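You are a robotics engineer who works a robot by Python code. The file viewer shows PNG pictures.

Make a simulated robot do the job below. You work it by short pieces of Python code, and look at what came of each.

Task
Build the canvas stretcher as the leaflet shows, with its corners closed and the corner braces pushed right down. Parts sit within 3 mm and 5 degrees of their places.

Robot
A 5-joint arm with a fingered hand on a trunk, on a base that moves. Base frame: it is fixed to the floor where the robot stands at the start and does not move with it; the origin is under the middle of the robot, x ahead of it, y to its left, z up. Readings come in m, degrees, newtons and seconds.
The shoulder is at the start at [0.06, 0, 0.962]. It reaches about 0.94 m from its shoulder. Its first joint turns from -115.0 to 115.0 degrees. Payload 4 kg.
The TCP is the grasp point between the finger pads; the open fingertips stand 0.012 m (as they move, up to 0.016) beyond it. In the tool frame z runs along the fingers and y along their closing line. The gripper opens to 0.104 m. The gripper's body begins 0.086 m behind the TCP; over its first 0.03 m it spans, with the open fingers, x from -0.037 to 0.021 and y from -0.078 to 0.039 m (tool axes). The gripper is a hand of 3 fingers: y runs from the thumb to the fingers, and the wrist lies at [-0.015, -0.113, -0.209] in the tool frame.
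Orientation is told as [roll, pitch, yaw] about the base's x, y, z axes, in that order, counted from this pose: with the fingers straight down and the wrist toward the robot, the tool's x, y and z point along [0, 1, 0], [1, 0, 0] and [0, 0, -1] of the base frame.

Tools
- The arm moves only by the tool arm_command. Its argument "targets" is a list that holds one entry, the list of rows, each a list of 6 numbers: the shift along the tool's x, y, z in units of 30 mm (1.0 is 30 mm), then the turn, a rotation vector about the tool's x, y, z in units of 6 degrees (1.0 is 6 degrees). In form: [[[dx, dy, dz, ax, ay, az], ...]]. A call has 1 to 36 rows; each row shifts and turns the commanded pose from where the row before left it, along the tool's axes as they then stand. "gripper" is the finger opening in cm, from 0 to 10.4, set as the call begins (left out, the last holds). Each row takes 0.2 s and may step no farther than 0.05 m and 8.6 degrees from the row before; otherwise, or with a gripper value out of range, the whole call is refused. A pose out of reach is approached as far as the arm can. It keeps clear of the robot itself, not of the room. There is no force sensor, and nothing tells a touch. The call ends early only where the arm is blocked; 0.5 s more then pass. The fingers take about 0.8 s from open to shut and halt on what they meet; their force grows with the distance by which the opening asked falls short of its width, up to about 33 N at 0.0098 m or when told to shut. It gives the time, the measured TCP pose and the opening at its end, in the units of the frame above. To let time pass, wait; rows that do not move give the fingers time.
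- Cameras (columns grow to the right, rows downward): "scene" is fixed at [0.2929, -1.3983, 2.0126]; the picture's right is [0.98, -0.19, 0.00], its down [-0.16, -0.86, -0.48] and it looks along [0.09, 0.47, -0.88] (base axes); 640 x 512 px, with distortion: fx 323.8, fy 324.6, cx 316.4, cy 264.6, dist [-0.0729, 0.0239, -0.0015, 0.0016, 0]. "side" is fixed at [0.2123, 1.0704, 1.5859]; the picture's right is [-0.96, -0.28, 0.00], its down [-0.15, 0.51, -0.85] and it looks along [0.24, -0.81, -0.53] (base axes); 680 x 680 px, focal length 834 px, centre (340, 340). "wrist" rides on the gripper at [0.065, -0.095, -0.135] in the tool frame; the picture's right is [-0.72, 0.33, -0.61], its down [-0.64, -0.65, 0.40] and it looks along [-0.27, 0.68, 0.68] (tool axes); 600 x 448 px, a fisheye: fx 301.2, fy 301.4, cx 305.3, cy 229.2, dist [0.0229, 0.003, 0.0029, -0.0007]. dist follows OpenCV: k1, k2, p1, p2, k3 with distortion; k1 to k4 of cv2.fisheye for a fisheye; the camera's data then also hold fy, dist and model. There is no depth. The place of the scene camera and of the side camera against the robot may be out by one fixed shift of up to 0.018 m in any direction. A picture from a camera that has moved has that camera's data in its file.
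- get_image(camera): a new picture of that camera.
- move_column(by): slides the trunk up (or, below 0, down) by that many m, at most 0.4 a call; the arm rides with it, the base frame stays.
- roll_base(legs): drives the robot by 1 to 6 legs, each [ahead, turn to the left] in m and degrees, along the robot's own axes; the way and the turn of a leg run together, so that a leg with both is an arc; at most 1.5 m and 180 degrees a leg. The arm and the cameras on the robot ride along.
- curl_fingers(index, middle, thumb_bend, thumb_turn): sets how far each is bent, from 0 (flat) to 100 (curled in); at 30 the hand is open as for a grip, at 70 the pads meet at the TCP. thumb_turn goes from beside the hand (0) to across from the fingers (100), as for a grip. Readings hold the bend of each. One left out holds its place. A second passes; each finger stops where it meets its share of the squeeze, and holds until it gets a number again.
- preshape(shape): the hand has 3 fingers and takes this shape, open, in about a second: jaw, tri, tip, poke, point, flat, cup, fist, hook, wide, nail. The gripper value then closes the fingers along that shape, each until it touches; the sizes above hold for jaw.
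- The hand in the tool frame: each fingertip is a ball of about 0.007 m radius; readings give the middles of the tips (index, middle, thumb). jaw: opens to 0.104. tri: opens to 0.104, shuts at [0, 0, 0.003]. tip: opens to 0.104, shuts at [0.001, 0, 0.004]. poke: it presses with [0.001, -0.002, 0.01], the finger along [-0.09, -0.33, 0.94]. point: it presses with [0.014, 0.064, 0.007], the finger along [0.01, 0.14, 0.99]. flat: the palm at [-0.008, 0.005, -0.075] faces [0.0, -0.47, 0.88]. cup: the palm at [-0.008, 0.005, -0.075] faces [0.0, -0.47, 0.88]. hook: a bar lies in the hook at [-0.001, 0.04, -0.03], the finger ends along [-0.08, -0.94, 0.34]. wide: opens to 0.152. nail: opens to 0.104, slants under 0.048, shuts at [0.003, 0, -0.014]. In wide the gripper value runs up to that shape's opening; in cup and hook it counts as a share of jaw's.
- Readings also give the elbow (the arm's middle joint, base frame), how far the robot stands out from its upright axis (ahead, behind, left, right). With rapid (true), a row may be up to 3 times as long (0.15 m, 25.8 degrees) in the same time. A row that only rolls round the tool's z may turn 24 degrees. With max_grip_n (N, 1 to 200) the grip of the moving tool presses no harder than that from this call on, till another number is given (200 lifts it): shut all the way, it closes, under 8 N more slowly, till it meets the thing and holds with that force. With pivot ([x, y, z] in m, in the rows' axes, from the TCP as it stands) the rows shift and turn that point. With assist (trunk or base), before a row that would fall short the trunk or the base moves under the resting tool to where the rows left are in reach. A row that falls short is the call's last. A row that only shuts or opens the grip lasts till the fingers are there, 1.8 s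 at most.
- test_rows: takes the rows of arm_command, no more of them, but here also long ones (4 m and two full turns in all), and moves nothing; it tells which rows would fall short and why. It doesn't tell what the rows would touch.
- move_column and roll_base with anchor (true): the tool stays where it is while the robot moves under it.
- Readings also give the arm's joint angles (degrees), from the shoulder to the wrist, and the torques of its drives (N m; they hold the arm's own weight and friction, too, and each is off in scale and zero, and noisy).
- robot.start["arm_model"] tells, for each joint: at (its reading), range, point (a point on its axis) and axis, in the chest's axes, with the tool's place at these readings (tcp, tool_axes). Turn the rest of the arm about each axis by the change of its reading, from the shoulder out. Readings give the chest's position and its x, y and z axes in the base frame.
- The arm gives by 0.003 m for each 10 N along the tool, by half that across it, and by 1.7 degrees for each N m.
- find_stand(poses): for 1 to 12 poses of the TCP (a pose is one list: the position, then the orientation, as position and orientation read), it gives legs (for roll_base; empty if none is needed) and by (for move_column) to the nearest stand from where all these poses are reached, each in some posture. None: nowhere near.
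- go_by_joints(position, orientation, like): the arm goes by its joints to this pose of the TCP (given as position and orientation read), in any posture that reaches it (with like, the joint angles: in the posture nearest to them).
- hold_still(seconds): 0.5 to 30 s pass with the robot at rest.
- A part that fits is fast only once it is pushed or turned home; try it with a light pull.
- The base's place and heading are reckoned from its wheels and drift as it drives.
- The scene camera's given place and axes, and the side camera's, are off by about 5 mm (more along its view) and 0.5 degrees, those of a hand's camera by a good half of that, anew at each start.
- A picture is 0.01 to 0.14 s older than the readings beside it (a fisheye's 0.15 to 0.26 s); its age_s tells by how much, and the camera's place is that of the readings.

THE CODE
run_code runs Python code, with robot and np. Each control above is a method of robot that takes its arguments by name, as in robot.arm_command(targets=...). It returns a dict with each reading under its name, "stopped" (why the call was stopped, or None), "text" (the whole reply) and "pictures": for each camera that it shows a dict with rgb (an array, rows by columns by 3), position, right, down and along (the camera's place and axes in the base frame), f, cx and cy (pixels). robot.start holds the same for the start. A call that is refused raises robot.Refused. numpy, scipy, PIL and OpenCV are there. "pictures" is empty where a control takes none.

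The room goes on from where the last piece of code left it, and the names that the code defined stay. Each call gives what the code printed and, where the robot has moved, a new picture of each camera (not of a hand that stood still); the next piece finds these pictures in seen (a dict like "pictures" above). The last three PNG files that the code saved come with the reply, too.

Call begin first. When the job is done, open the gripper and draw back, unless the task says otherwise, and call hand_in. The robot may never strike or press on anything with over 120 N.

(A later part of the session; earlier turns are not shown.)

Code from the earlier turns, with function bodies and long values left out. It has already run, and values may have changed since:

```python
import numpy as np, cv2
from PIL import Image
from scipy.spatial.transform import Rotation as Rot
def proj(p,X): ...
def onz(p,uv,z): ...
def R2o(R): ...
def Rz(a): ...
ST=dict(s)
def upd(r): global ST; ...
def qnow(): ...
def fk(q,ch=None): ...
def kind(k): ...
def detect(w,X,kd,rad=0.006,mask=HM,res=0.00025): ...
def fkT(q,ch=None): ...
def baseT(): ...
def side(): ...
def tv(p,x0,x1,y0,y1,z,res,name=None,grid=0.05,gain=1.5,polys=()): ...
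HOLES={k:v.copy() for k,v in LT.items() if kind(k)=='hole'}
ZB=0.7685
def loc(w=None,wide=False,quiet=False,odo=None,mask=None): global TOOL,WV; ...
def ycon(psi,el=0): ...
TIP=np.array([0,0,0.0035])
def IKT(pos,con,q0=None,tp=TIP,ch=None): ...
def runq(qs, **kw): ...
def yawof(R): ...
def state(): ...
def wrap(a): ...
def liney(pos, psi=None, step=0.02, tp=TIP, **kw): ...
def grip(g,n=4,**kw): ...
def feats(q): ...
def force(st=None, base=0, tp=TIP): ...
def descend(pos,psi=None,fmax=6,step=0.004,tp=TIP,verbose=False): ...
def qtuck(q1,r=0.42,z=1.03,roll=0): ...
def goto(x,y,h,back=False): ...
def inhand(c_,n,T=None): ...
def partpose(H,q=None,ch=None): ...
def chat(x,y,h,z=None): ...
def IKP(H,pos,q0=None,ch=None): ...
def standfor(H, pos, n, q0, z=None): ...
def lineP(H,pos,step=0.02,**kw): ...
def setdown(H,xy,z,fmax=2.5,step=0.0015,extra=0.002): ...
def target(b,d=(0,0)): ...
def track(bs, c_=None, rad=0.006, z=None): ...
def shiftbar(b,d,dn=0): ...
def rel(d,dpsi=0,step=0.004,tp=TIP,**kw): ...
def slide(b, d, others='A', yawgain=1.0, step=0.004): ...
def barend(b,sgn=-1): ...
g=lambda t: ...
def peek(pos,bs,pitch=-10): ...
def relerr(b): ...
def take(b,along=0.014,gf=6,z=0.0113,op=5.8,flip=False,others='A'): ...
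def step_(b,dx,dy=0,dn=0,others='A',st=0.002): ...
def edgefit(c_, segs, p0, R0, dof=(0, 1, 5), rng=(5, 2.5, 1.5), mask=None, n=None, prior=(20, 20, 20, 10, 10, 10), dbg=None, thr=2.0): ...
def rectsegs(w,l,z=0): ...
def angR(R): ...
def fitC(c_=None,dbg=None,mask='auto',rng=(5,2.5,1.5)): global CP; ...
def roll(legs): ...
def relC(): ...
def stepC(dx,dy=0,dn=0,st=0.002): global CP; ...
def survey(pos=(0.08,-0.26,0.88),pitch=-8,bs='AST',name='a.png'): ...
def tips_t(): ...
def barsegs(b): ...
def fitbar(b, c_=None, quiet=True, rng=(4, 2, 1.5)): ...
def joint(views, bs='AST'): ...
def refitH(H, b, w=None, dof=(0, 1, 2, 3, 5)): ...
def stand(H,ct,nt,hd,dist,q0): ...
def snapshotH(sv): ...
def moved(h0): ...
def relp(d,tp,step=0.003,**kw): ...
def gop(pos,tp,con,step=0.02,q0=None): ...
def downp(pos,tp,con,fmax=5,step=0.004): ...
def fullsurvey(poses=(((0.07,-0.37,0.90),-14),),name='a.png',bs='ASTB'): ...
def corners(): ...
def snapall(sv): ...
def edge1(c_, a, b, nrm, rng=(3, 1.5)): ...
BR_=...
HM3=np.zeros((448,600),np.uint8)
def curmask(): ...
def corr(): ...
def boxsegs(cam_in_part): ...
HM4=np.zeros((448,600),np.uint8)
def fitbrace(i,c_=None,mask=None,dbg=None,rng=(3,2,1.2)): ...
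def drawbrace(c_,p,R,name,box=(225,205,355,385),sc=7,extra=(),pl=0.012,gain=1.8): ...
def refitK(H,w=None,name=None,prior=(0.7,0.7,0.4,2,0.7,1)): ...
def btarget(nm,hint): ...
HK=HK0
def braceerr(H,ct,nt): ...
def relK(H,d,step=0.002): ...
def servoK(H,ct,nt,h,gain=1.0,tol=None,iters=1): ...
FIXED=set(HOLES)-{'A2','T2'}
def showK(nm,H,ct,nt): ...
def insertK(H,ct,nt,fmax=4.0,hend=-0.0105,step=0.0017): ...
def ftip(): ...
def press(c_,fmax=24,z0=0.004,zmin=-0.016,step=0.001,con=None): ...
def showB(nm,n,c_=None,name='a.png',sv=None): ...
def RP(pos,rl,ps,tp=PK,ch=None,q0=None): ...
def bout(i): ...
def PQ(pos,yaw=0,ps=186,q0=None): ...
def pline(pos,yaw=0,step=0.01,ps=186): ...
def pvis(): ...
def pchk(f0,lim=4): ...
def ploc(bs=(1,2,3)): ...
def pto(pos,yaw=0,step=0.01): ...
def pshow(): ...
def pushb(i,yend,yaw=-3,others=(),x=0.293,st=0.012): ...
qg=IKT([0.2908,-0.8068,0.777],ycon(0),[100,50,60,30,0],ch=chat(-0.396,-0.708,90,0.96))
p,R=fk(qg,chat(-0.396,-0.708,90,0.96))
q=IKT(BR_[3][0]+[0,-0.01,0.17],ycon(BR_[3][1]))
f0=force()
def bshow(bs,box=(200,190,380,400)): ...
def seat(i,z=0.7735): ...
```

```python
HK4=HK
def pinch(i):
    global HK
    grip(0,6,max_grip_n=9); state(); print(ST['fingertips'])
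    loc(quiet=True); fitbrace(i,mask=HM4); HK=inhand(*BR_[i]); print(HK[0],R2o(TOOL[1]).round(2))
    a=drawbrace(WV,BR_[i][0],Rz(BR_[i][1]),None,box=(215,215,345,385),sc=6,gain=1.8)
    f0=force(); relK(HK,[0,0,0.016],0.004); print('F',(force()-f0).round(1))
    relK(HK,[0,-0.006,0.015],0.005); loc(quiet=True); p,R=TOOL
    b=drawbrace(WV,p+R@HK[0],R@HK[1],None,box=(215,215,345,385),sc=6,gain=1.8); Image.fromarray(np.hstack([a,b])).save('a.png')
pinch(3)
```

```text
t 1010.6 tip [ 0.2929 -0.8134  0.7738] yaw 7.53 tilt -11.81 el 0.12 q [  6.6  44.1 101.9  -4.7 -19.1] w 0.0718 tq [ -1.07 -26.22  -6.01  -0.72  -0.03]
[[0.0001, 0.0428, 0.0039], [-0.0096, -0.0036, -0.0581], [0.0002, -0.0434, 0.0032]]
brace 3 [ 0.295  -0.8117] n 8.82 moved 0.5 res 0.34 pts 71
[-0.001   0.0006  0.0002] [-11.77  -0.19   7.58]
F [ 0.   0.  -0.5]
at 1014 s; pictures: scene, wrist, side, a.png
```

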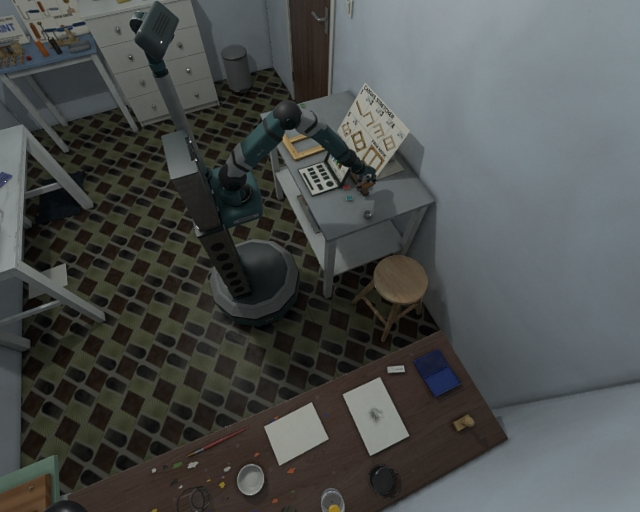

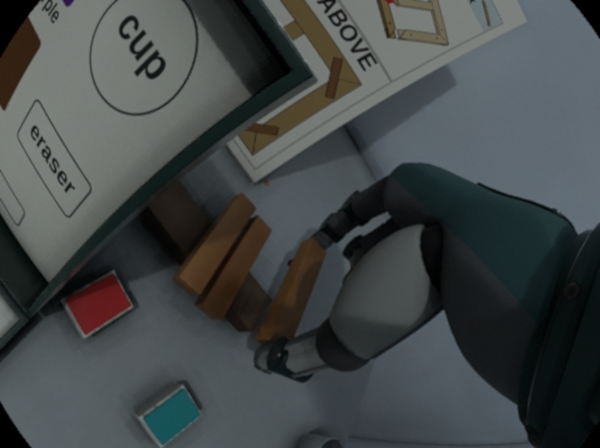

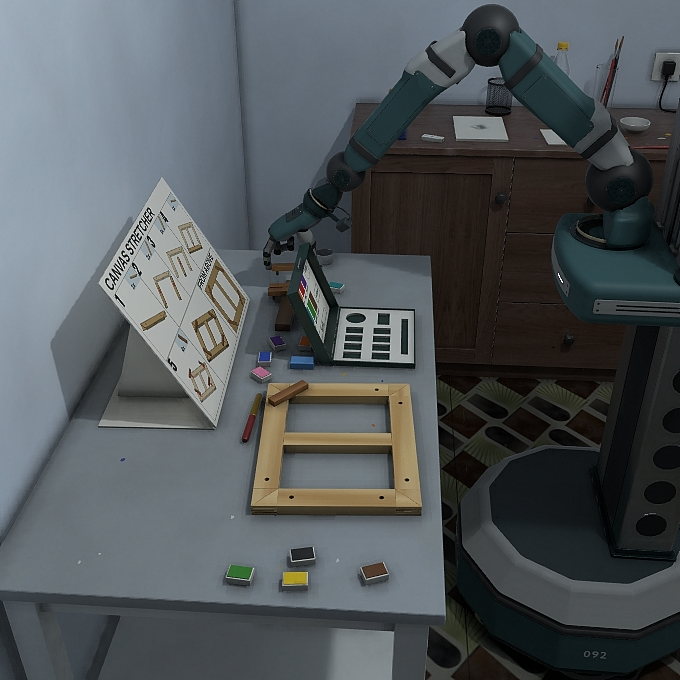

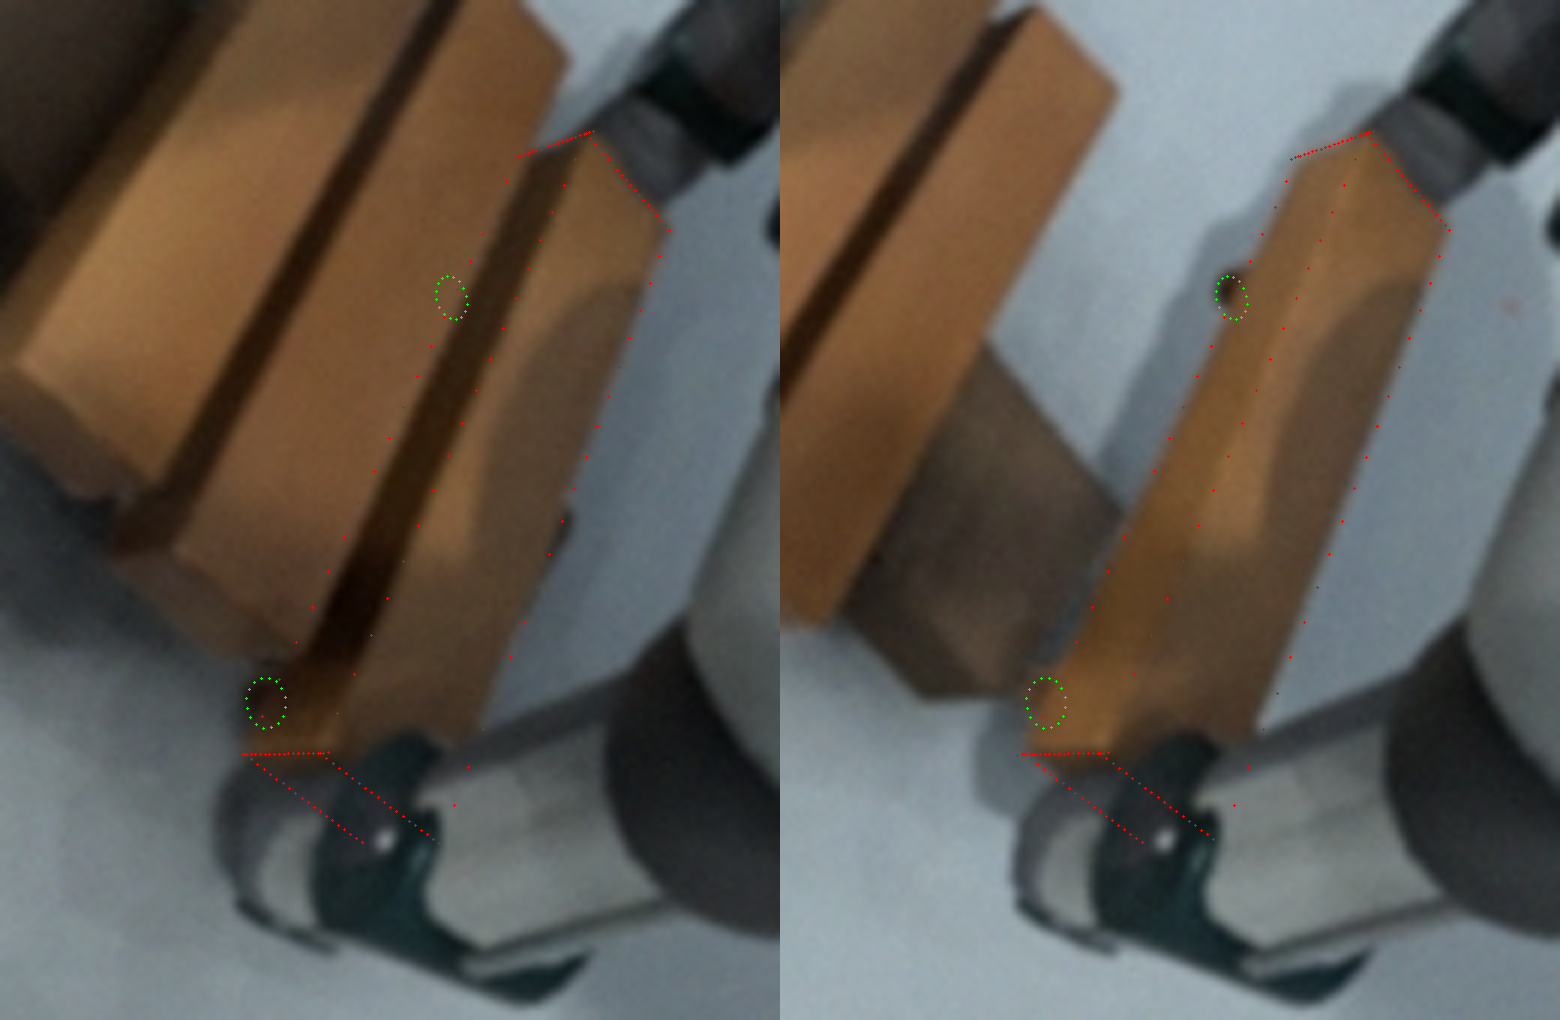

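```python
def refit3(H,n=2):
    out=[]
    for k in range(n):
        loc(quiet=True); p,R=TOOL; p0=p+R@H[0]; R0=R@H[1]; sg=boxsegs(R0.T@(WV['position']-p0))
        p1,R1,e,m=edgefit(WV,sg,p0,R0,mask=HM4,rng=(2,1.2,1.0),thr=1.2,prior=(2,3,3,3,3,3)); d=R0.T@(p1-p0); a=np.degrees(Rot.from_matrix(R0.T@R1).as_rotvec()[2]); out.append(np.r_[d[:2],a]); print('refit',(d*1e3).round(2),'%.2f res %.2f n %d'%(a,e,m))
    o=np.mean(out,0); return H[0]+H[1]@np.r_[o[:2],0],H[1]@Rz(o[2])
Ha=refit3(HK)
lineP(HK,[0.285,-0.87,0.83],0.01); Hb=refit3(HK)
for H in (HK4,HK,Ha,Hb): print(H[0].round(4),'axis in tool',H[1][:,0].round(4))
p,R=TOOL; a=drawbrace(WV,p+R@HK[0],R@HK[1],None,box=(215,215,345,385),sc=6,gain=1.8); b=drawbrace(WV,p+R@Hb[0],R@Hb[1],None,box=(215,215,345,385),sc=6,gain=1.8); Image.fromarray(np.hstack([a,b])).save('a.png')
for i in (2,1): fitbrace(i,mask=HM3)
```

```text
refit [ 0.09  0.39 -0.  ] -0.32 res 0.28 n 108
refit [ 0.24  0.33 -0.  ] -0.15 res 0.34 n 108
refit [ 0.2   0.32 -0.  ] -0.15 res 0.33 n 104
refit [ 0.21  0.34 -0.  ] -0.12 res 0.30 n 102
[-0.0007  0.0001 -0.001 ] axis in tool [ 0.0065  1.     -0.005 ]
[-0.001   0.0006  0.0002] axis in tool [ 0.0218  0.9998 -0.0011]
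[-0.0006  0.0008  0.0001] axis in tool [ 0.0178  0.9998 -0.0003]
[-0.0006  0.0008  0.0002] axis in tool [ 0.0195  0.9998 -0.0007]
brace 2 [ 0.2974 -0.7891] n 8.58 moved 0.6 res 0.15 pts 109
brace 1 [ 0.2976 -0.7695] n 8.50 moved 0.4 res 0.15 pts 98
at 1018 s; pictures: scene, wrist, side, a.png
```

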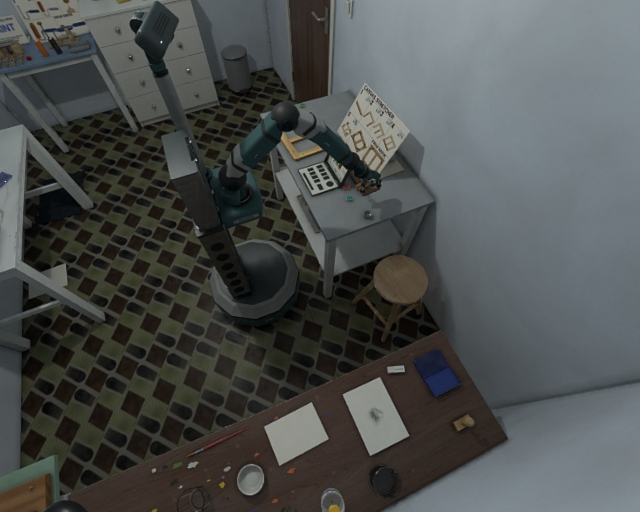

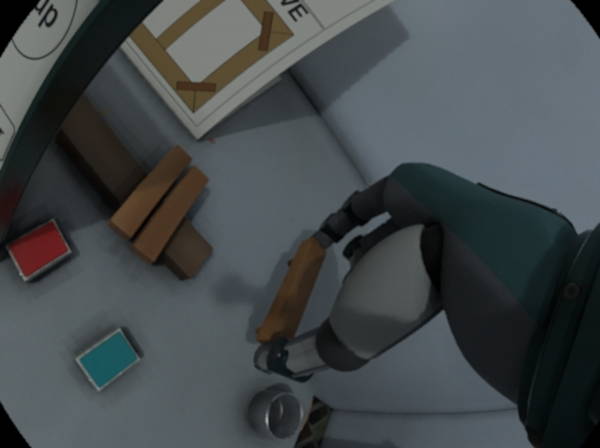

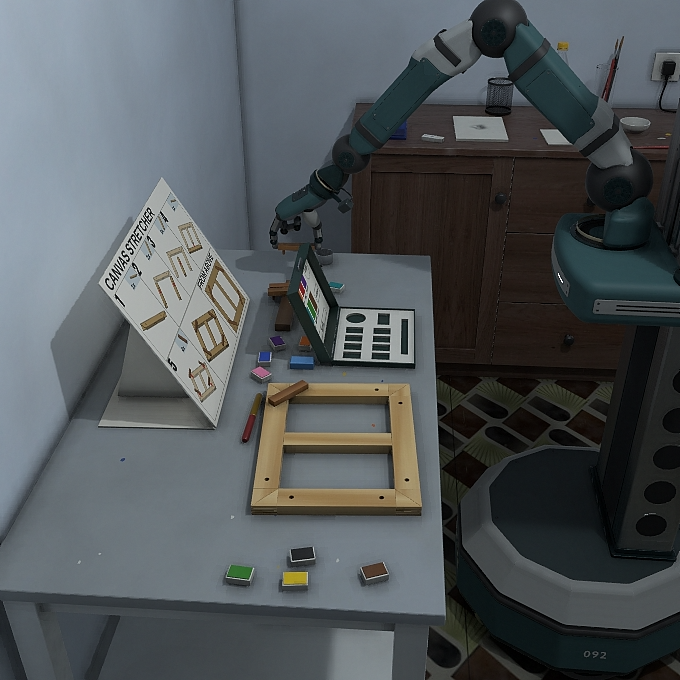

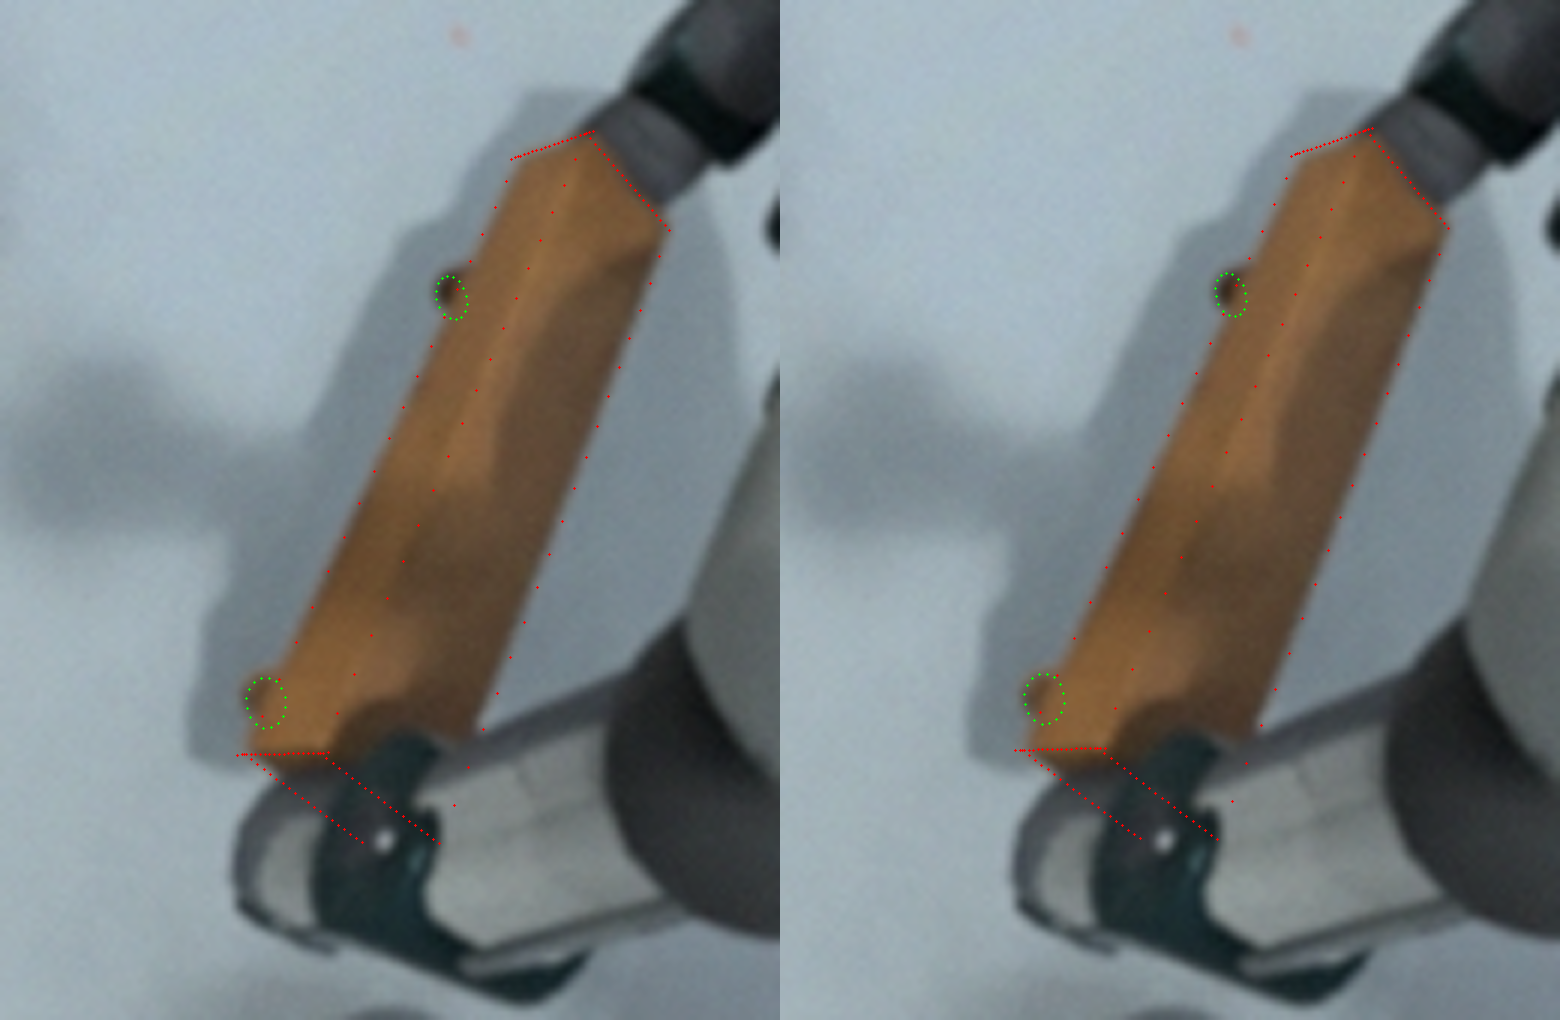

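```python
HK=Hb
lineP(HK,[0.24,-0.87,0.98],0.025); lineP(HK,[0.06,-0.80,0.98],0.03); state()
roll([(0,wrap(90-baseT()[2]))])
ct,nt=btarget('FL',48)
d,q,e=standfor(HK,ct,nt,[56,20,130,0,-19]); print(d,q,e,baseT())
qq=qnow(); qq[0]=q[0]; runq([qq]); state()
roll([(d,0)])
d,q,e=standfor(HK,ct,nt,q); print(d,q,e)
lineP(HK,ct+[0,0,0.10],0.025); loc(wide=True); d,q,e=standfor(HK,ct,nt,q); print(d,q,e,baseT()); LASTE=list(braceerr(HK,ct,nt))
```

```text
t 1021.3 tip [ 0.0575 -0.7989  0.9777] yaw 4.86 tilt -11.75 el 0.12 q [  9.2 -13.8 142.   13.1 -19. ] w 0.0717 tq [-1.6  -8.77 -7.3  -0.77 -0.02]
base [-0.3696 -0.7331 91.1174] None
0.1894279367474717 [ 59.03    35.409  120.7441 -14.9053 -19.0146] 7.591149930874508e-14 [-0.3696 -0.7331 91.1174]
t 1028.1 tip [-0.0575 -0.4698  0.9767] yaw 47.15 tilt -11.40 el 0.03 q [ 58.6 -13.4 141.8  13.1 -18.5] w 0.0715 tq [-0.92 -9.19 -7.01 -0.85 -0.02]
base [-0.3763 -0.5468 90.9174] None
0.0013018903902093694 [ 58.83    35.5044 120.1116 -14.3681 -19.0146] 1.3877787807814457e-15
loc n 6 res {} corr [-0.   -0.   -0.08 -0.    0.    0.   -0.62 -0.53  0.32] tool [ 0.0638 -0.2025  0.8781] [-11.7   -0.24  47.57]
0.0015723088848073983 [ 59.1543  35.6626 119.8807 -14.2954 -19.0146] 1.8036794280362756e-10 [-0.3769 -0.5477 91.2418]
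pegs: along -0.53 across 2.94 height 87.6 mm; yaw 0.40; tilt 0.05 0.06
at 1032 s; pictures: scene, wrist, side
```

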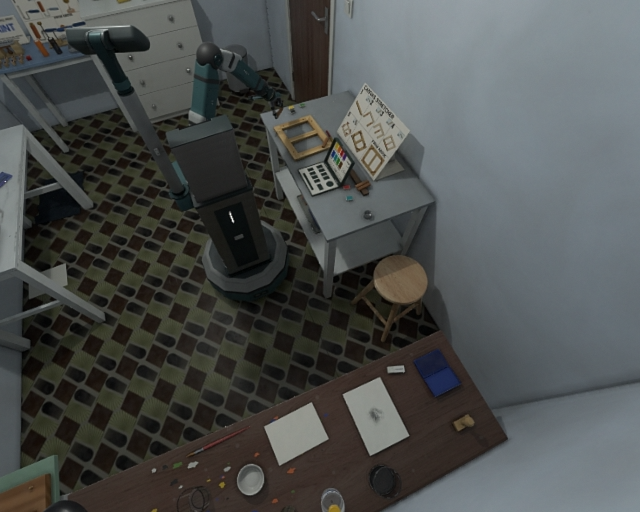

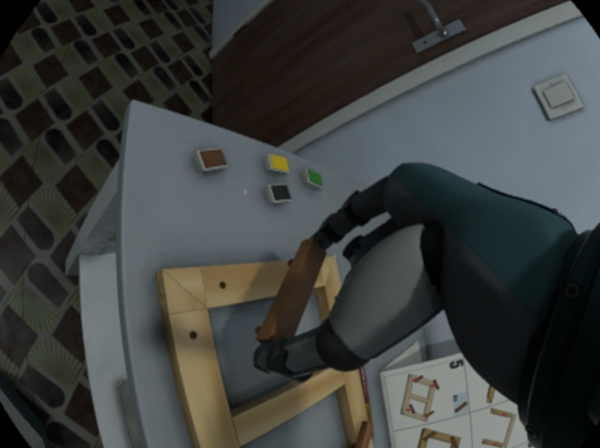

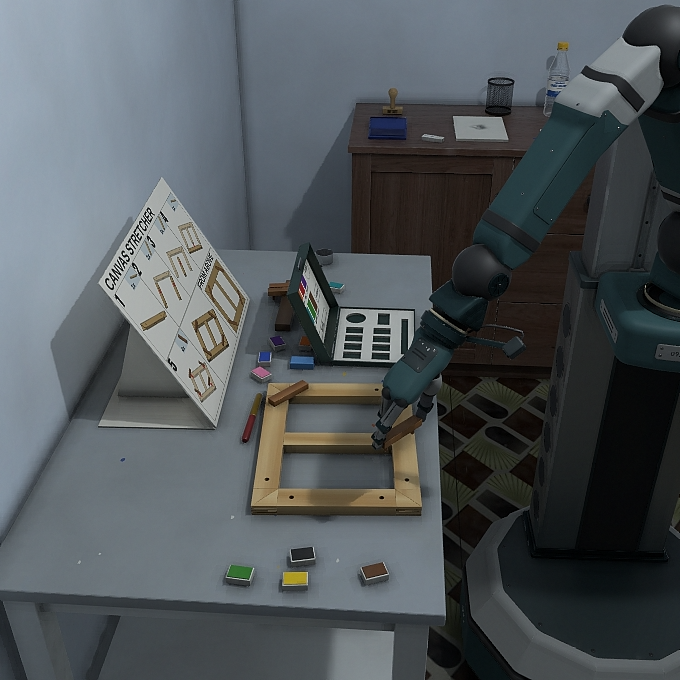

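```python
def holechk(c_,ks,mask=None):
    o={}
    for k in ks:
        u=detect(c_,HOLES[k],kind(k),rad=0.004,mask=mask)
        if u is not None: o[k]=((onz(c_,u,ZB)[0]-HOLES[k])[:2]*1e3).round(1).tolist()
    print(o)
holechk(side(),['A1','S1','S2','B1','B2','T1']); holechk(WV,['S2','B1'],HM3)
lineP(HK,ct+[0,0,0.04]); loc(); holechk(WV,['S2','B1'],HM3); LASTE=list(braceerr(HK,ct,nt))
servoK(HK,ct,nt,0.012,iters=2,tol=0.0005); servoK(HK,ct,nt,0.009,iters=2,tol=0.0005); showK('FL',HK,ct,nt)
```

```text
{'A1': [-0.6, 1.2], 'S1': [-0.4, 0.6], 'S2': [-0.5, -0.0], 'B1': [-0.5, -0.4], 'T1': [-0.3, 1.0]}
{'S2': [-0.0, 0.2], 'B1': [0.0, -0.1]}
loc n 6 res {} corr [ 0.07  0.23  0.42  0.05 -0.04 -0.02  0.07  0.23  0.  ] tool [ 0.0694 -0.204   0.8198] [-11.8   -0.54  47.2 ]
{'S2': [0.0, 0.2], 'B1': [0.0, -0.1]}
pegs: along 2.17 across -2.28 height 29.2 mm; yaw 0.03; tilt 0.35 -0.04
pegs: along -1.33 across 1.02 height 12.6 mm; yaw 0.00; tilt 0.42 0.05
pegs: along 0.04 across 0.26 height 11.4 mm; yaw 0.01; tilt 0.40 -0.02
pegs: along -0.06 across 0.11 height 9.7 mm; yaw 0.04; tilt 0.39 -0.04
pegs: along -0.06 across 0.11 height 9.7 mm; yaw 0.04; tilt 0.39 -0.04
at 1038 s; pictures: scene, wrist, side, a.png
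```

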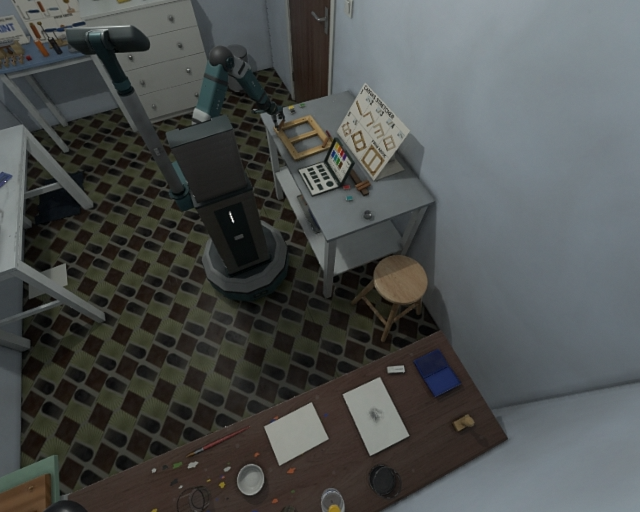

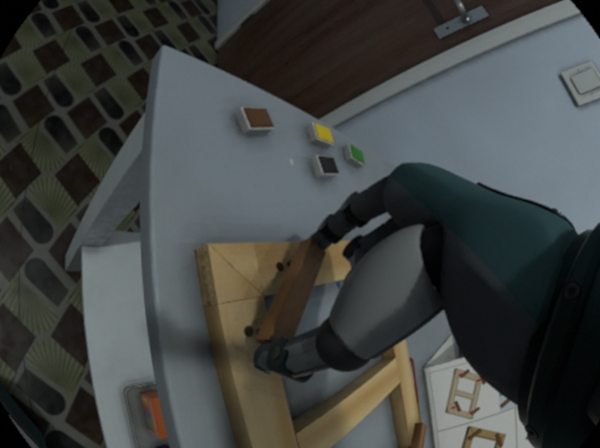

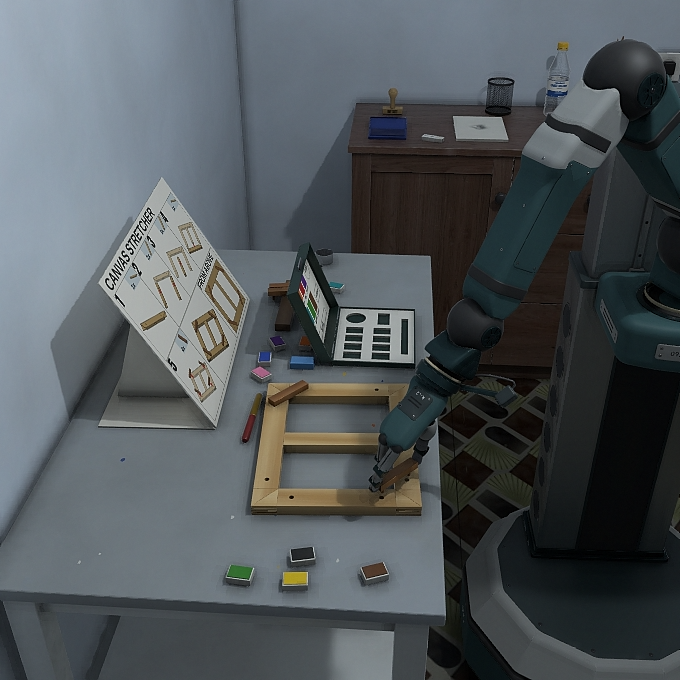

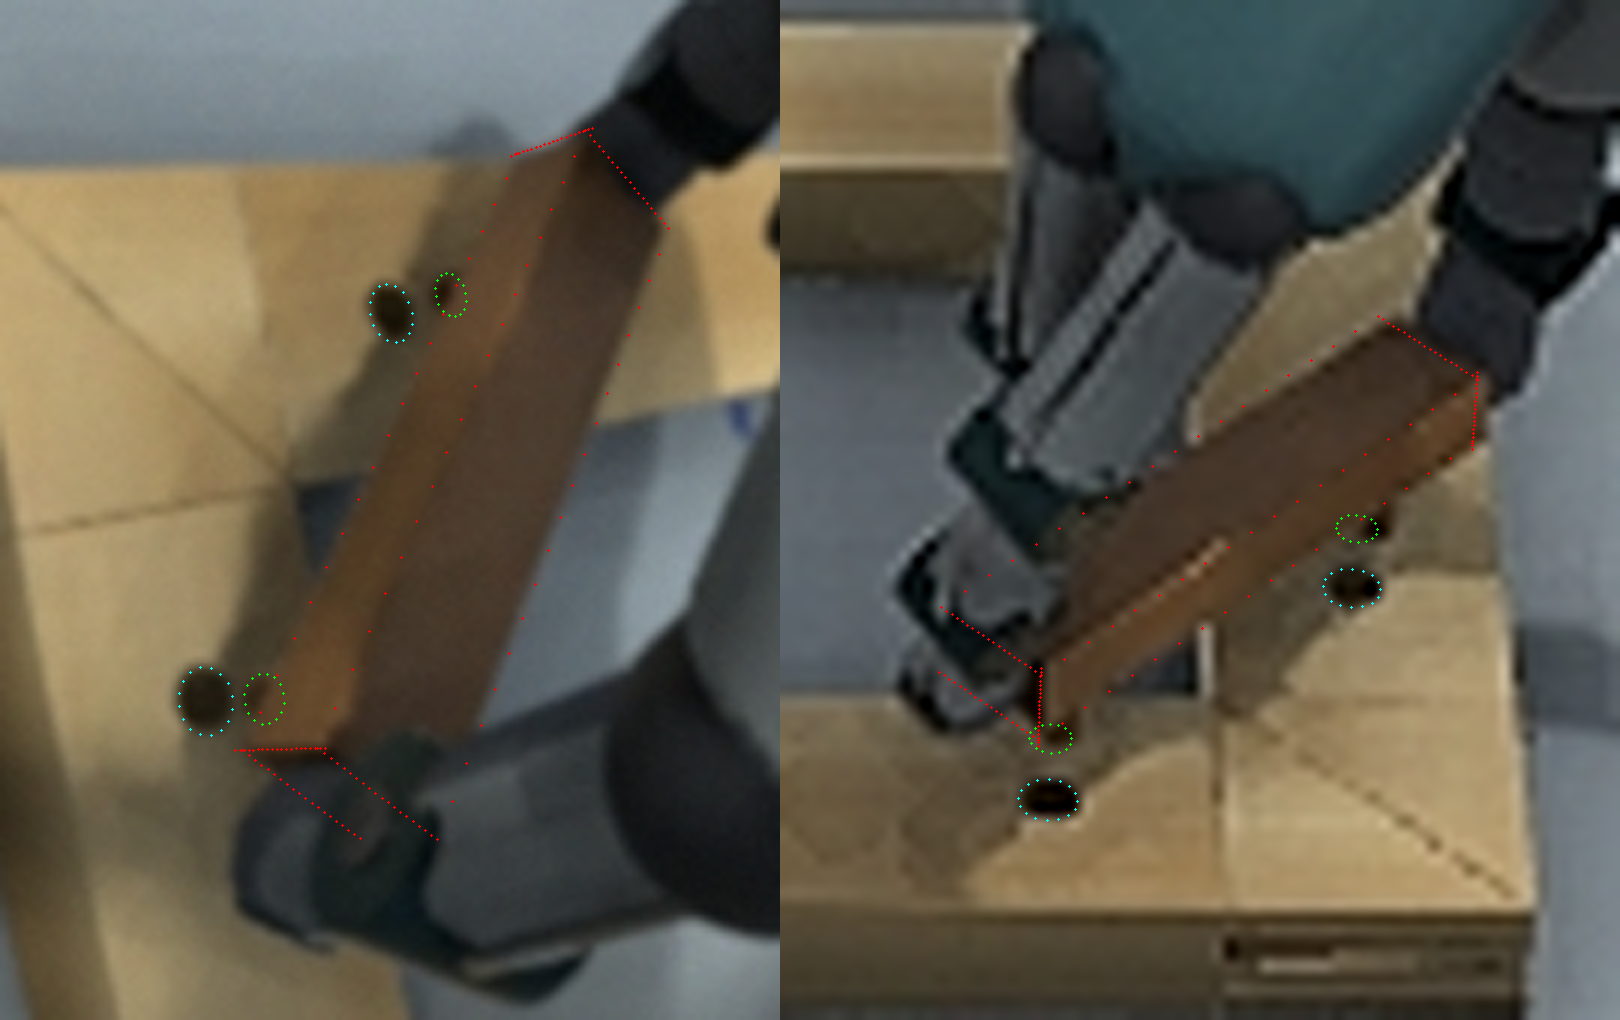

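```python
p,R=TOOL; HK=(HK[0]+R.T@np.array([-0.0005,0,0]),HK[1]@Rz(-0.6))
FIXED-= {'B1','S2'}
LASTE=list(braceerr(HK,ct,nt)); servoK(HK,ct,nt,0.0025,iters=3,tol=0.0004); showK('FL',HK,ct,nt)
```

```text
pegs: along -0.39 across 0.49 height 9.7 mm; yaw -0.56; tilt 0.39 -0.04
pegs: along -1.23 across -0.52 height 3.2 mm; yaw -0.49; tilt 0.32 -0.07
pegs: along 0.75 across -0.04 height 2.6 mm; yaw -0.52; tilt 0.34 -0.00
pegs: along 0.66 across -0.11 height 2.7 mm; yaw -0.52; tilt 0.35 -0.00
pegs: along 0.66 across -0.11 height 2.7 mm; yaw -0.52; tilt 0.35 -0.00
at 1042 s; pictures: scene, wrist, side, a.png
```

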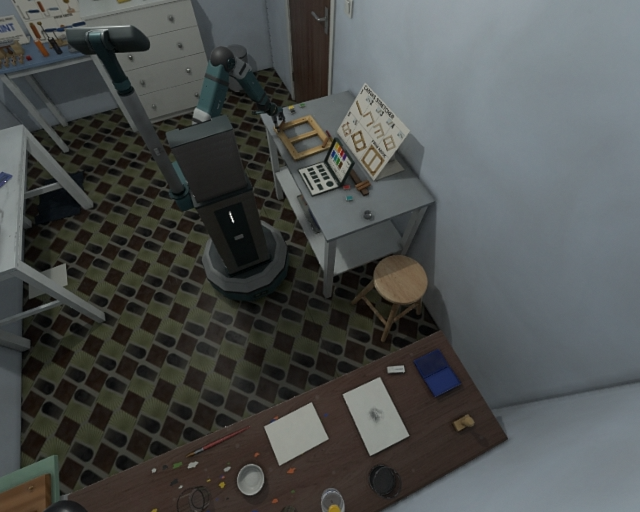

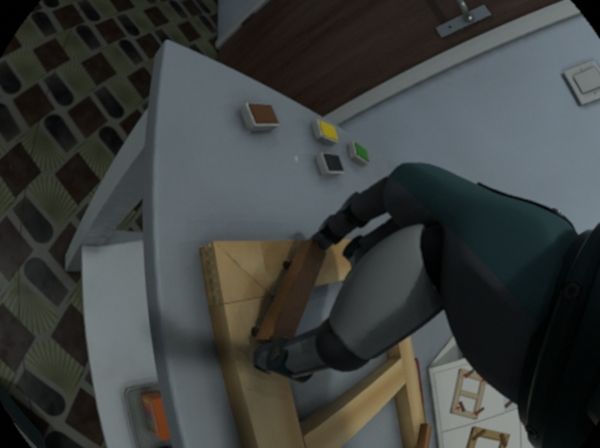

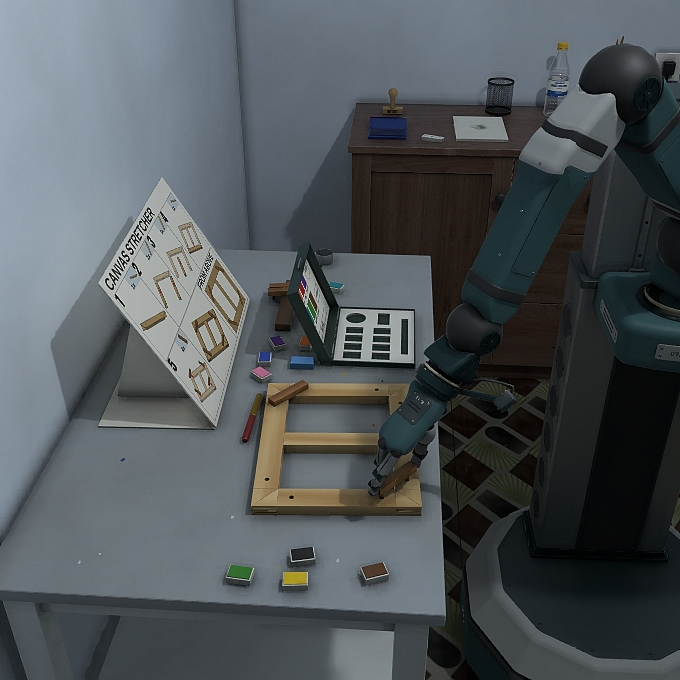

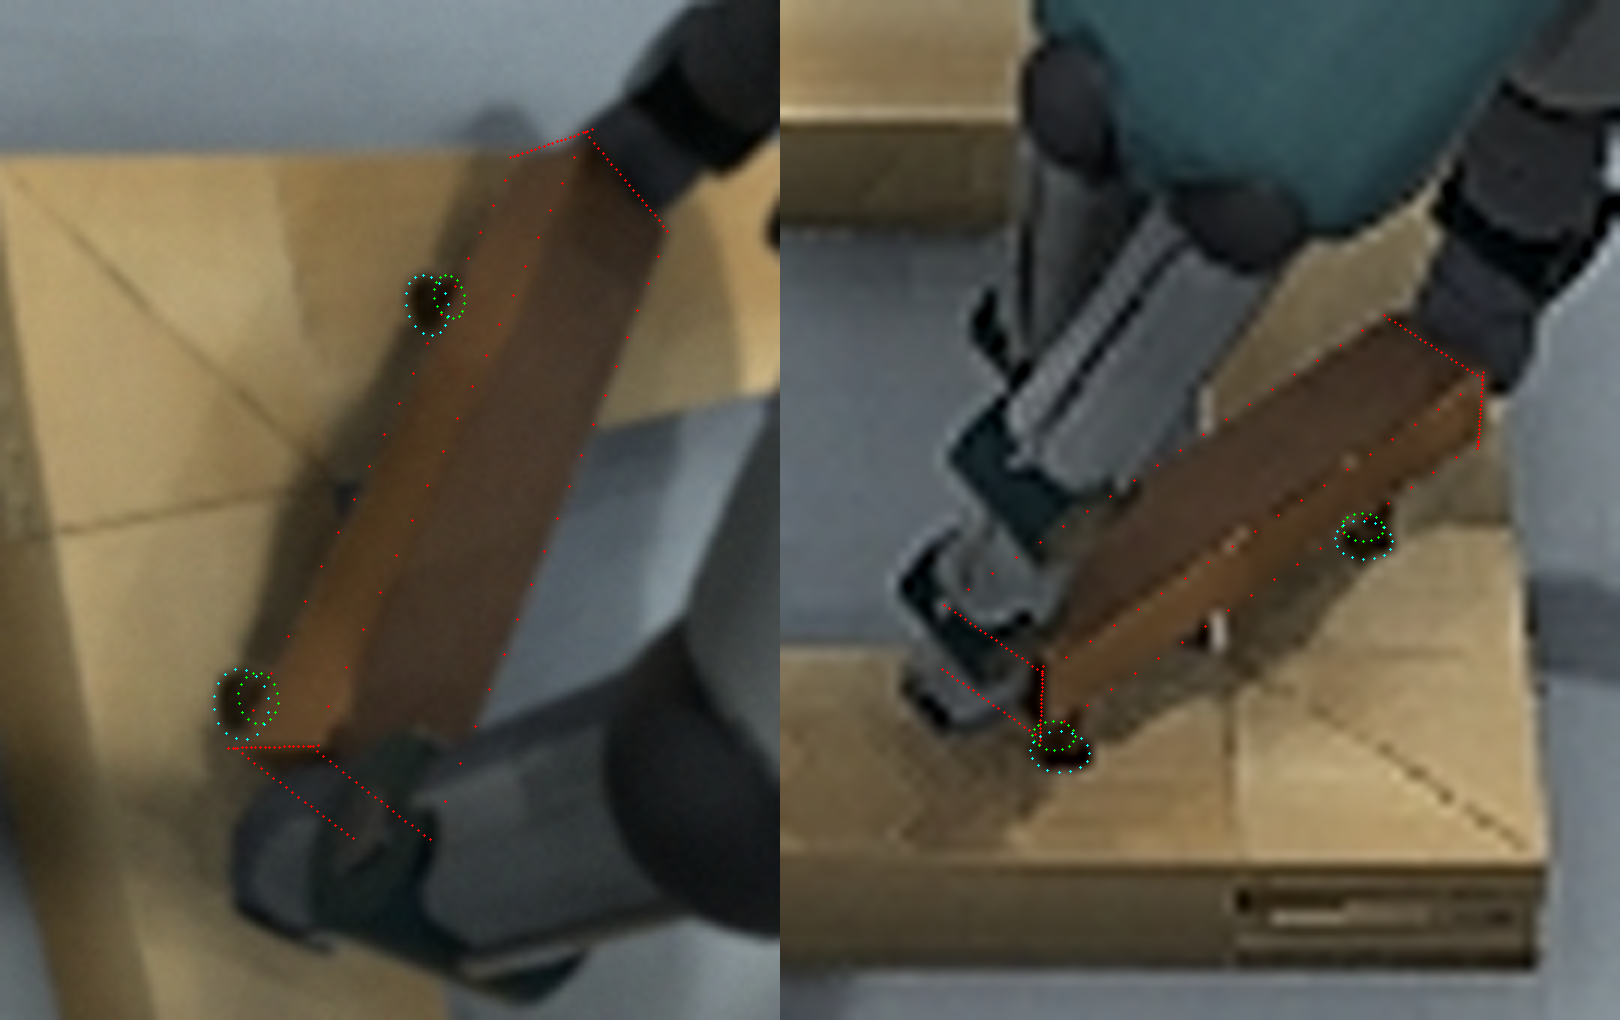

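```python
print(insertK(HK,ct,nt)); showK('FL',HK,ct,nt)
```

```text
pegs: along -0.27 across 0.35 height 0.1 mm; yaw -0.49; tilt 0.37 -0.01
   F [-0.  -0.2  0.5]
pegs: along -0.51 across -0.57 height -0.5 mm; yaw -0.53; tilt 0.33 -0.04
   F [-0.1 -0.5  0.9]
pegs: along 0.15 across -0.42 height -2.5 mm; yaw -0.52; tilt 0.34 -0.03
   F [-0.7 -0.6  1.7]
pegs: along 0.21 across -0.45 height -4.1 mm; yaw -0.52; tilt 0.31 -0.05
   F [-1.  -1.   1.8]
pegs: along 0.97 across -0.53 height -6.1 mm; yaw -0.48; tilt 0.32 -0.04
   F [-0.1  0.8 -0.5]
pegs: along 0.53 across 0.39 height -7.2 mm; yaw -0.42; tilt 0.30 0.04
   F [ 0.2 -1.2  1.1]
pegs: along 0.63 across 0.52 height -9.6 mm; yaw -0.50; tilt 0.33 -0.03
   F [-0.8 -0.9  1.5]
pegs: along -0.39 across -0.13 height -10.0 mm; yaw -0.56; tilt 0.17 -0.00
   F [-2.4 -0.7  6.5]
False
pegs: along -0.39 across -0.13 height -10.0 mm; yaw -0.56; tilt 0.17 -0.00
at 1051 s; pictures: scene, wrist, side, a.png
```

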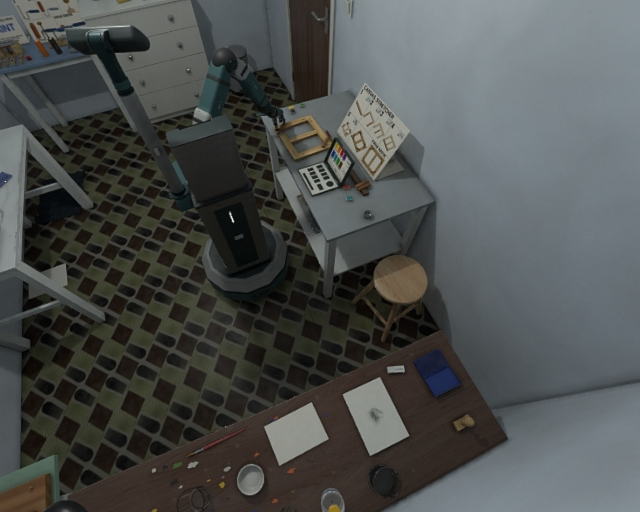

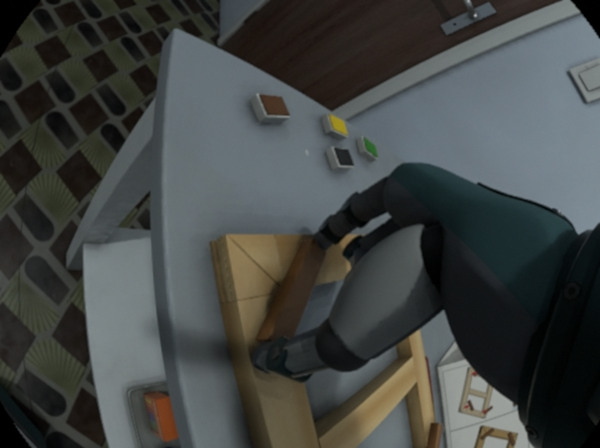

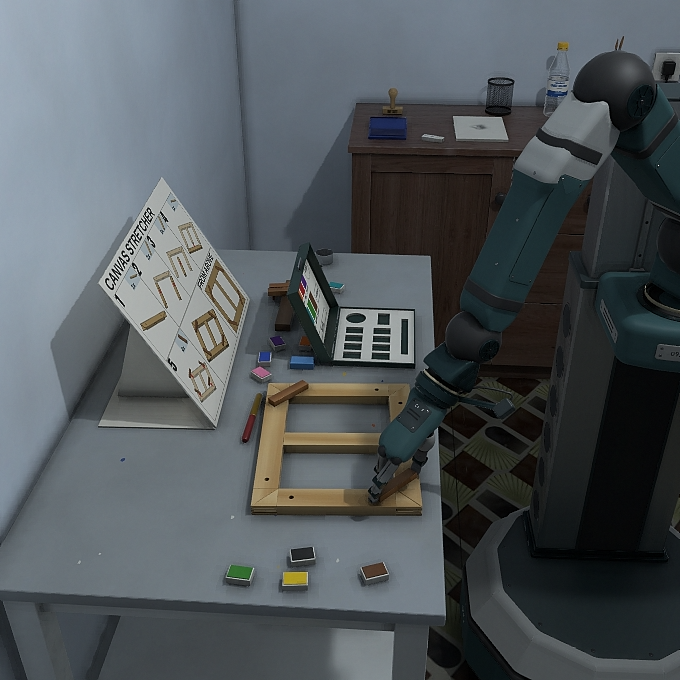

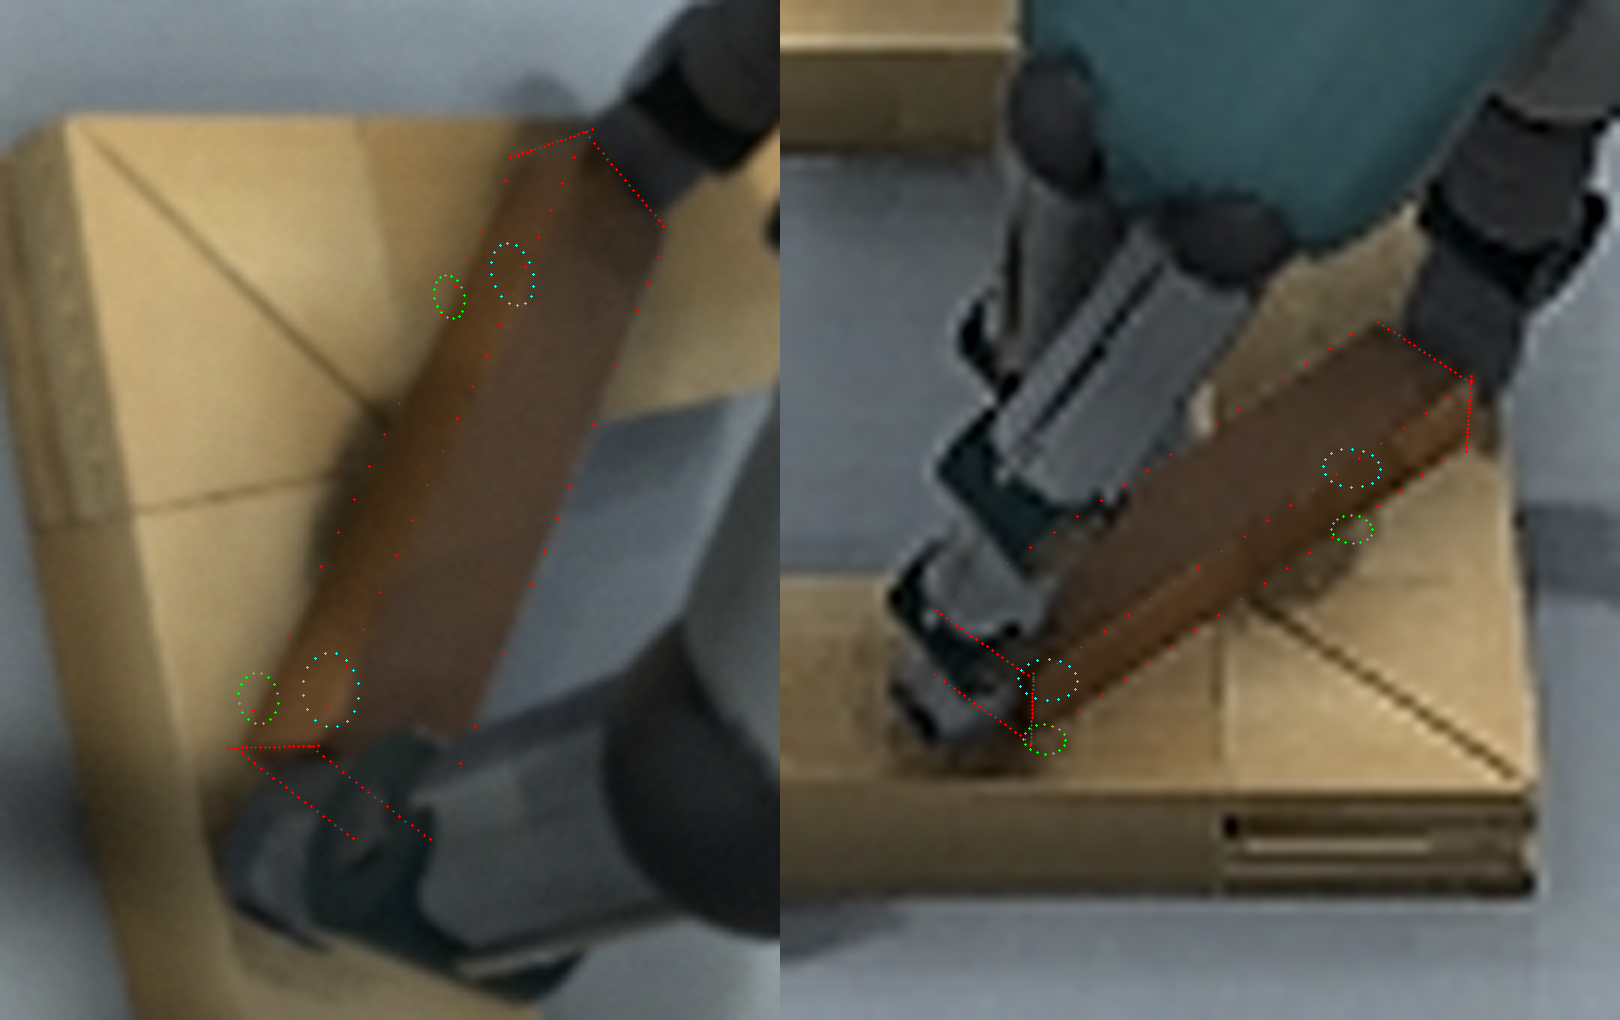

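```python
def release():
    if force()[2]>3.5: relK(HK,[0,0,0.001],0.001)
    print(force().round(1)); grip(8.6,5); state(); print(force().round(1))
    relK(HK,[0,0,0.012],0.003); relK(HK,[0,0,0.03],0.008); loc()
release(); showB('FL',48); BR_[3]=(ct.copy(),nt); fitbrace(3,mask=HM3)
```

```text
[ 0.6 -0.7  0.9]
t 1053.4 tip [ 0.0666 -0.205   0.7763] yaw 47.26 tilt -11.76 el 0.45 q [ 59.2  35.5 120.  -14.5 -18.9] w 0.0867 tq [ -1.15 -22.78  -5.14  -0.79  -0.04]
[-0.1 -0.1  0.7]
loc n 4 res {} corr [-0.2   0.53  0.27  0.03 -0.01  0.02 -0.2   0.53  0.02] tool [ 0.0648 -0.2049  0.8225] [-11.8   -0.48  47.34]
brace 3 [ 0.0675 -0.2043] n 47.70 moved 0.4 res 0.15 pts 131
at 1056 s; pictures: scene, wrist, side, a.png
```

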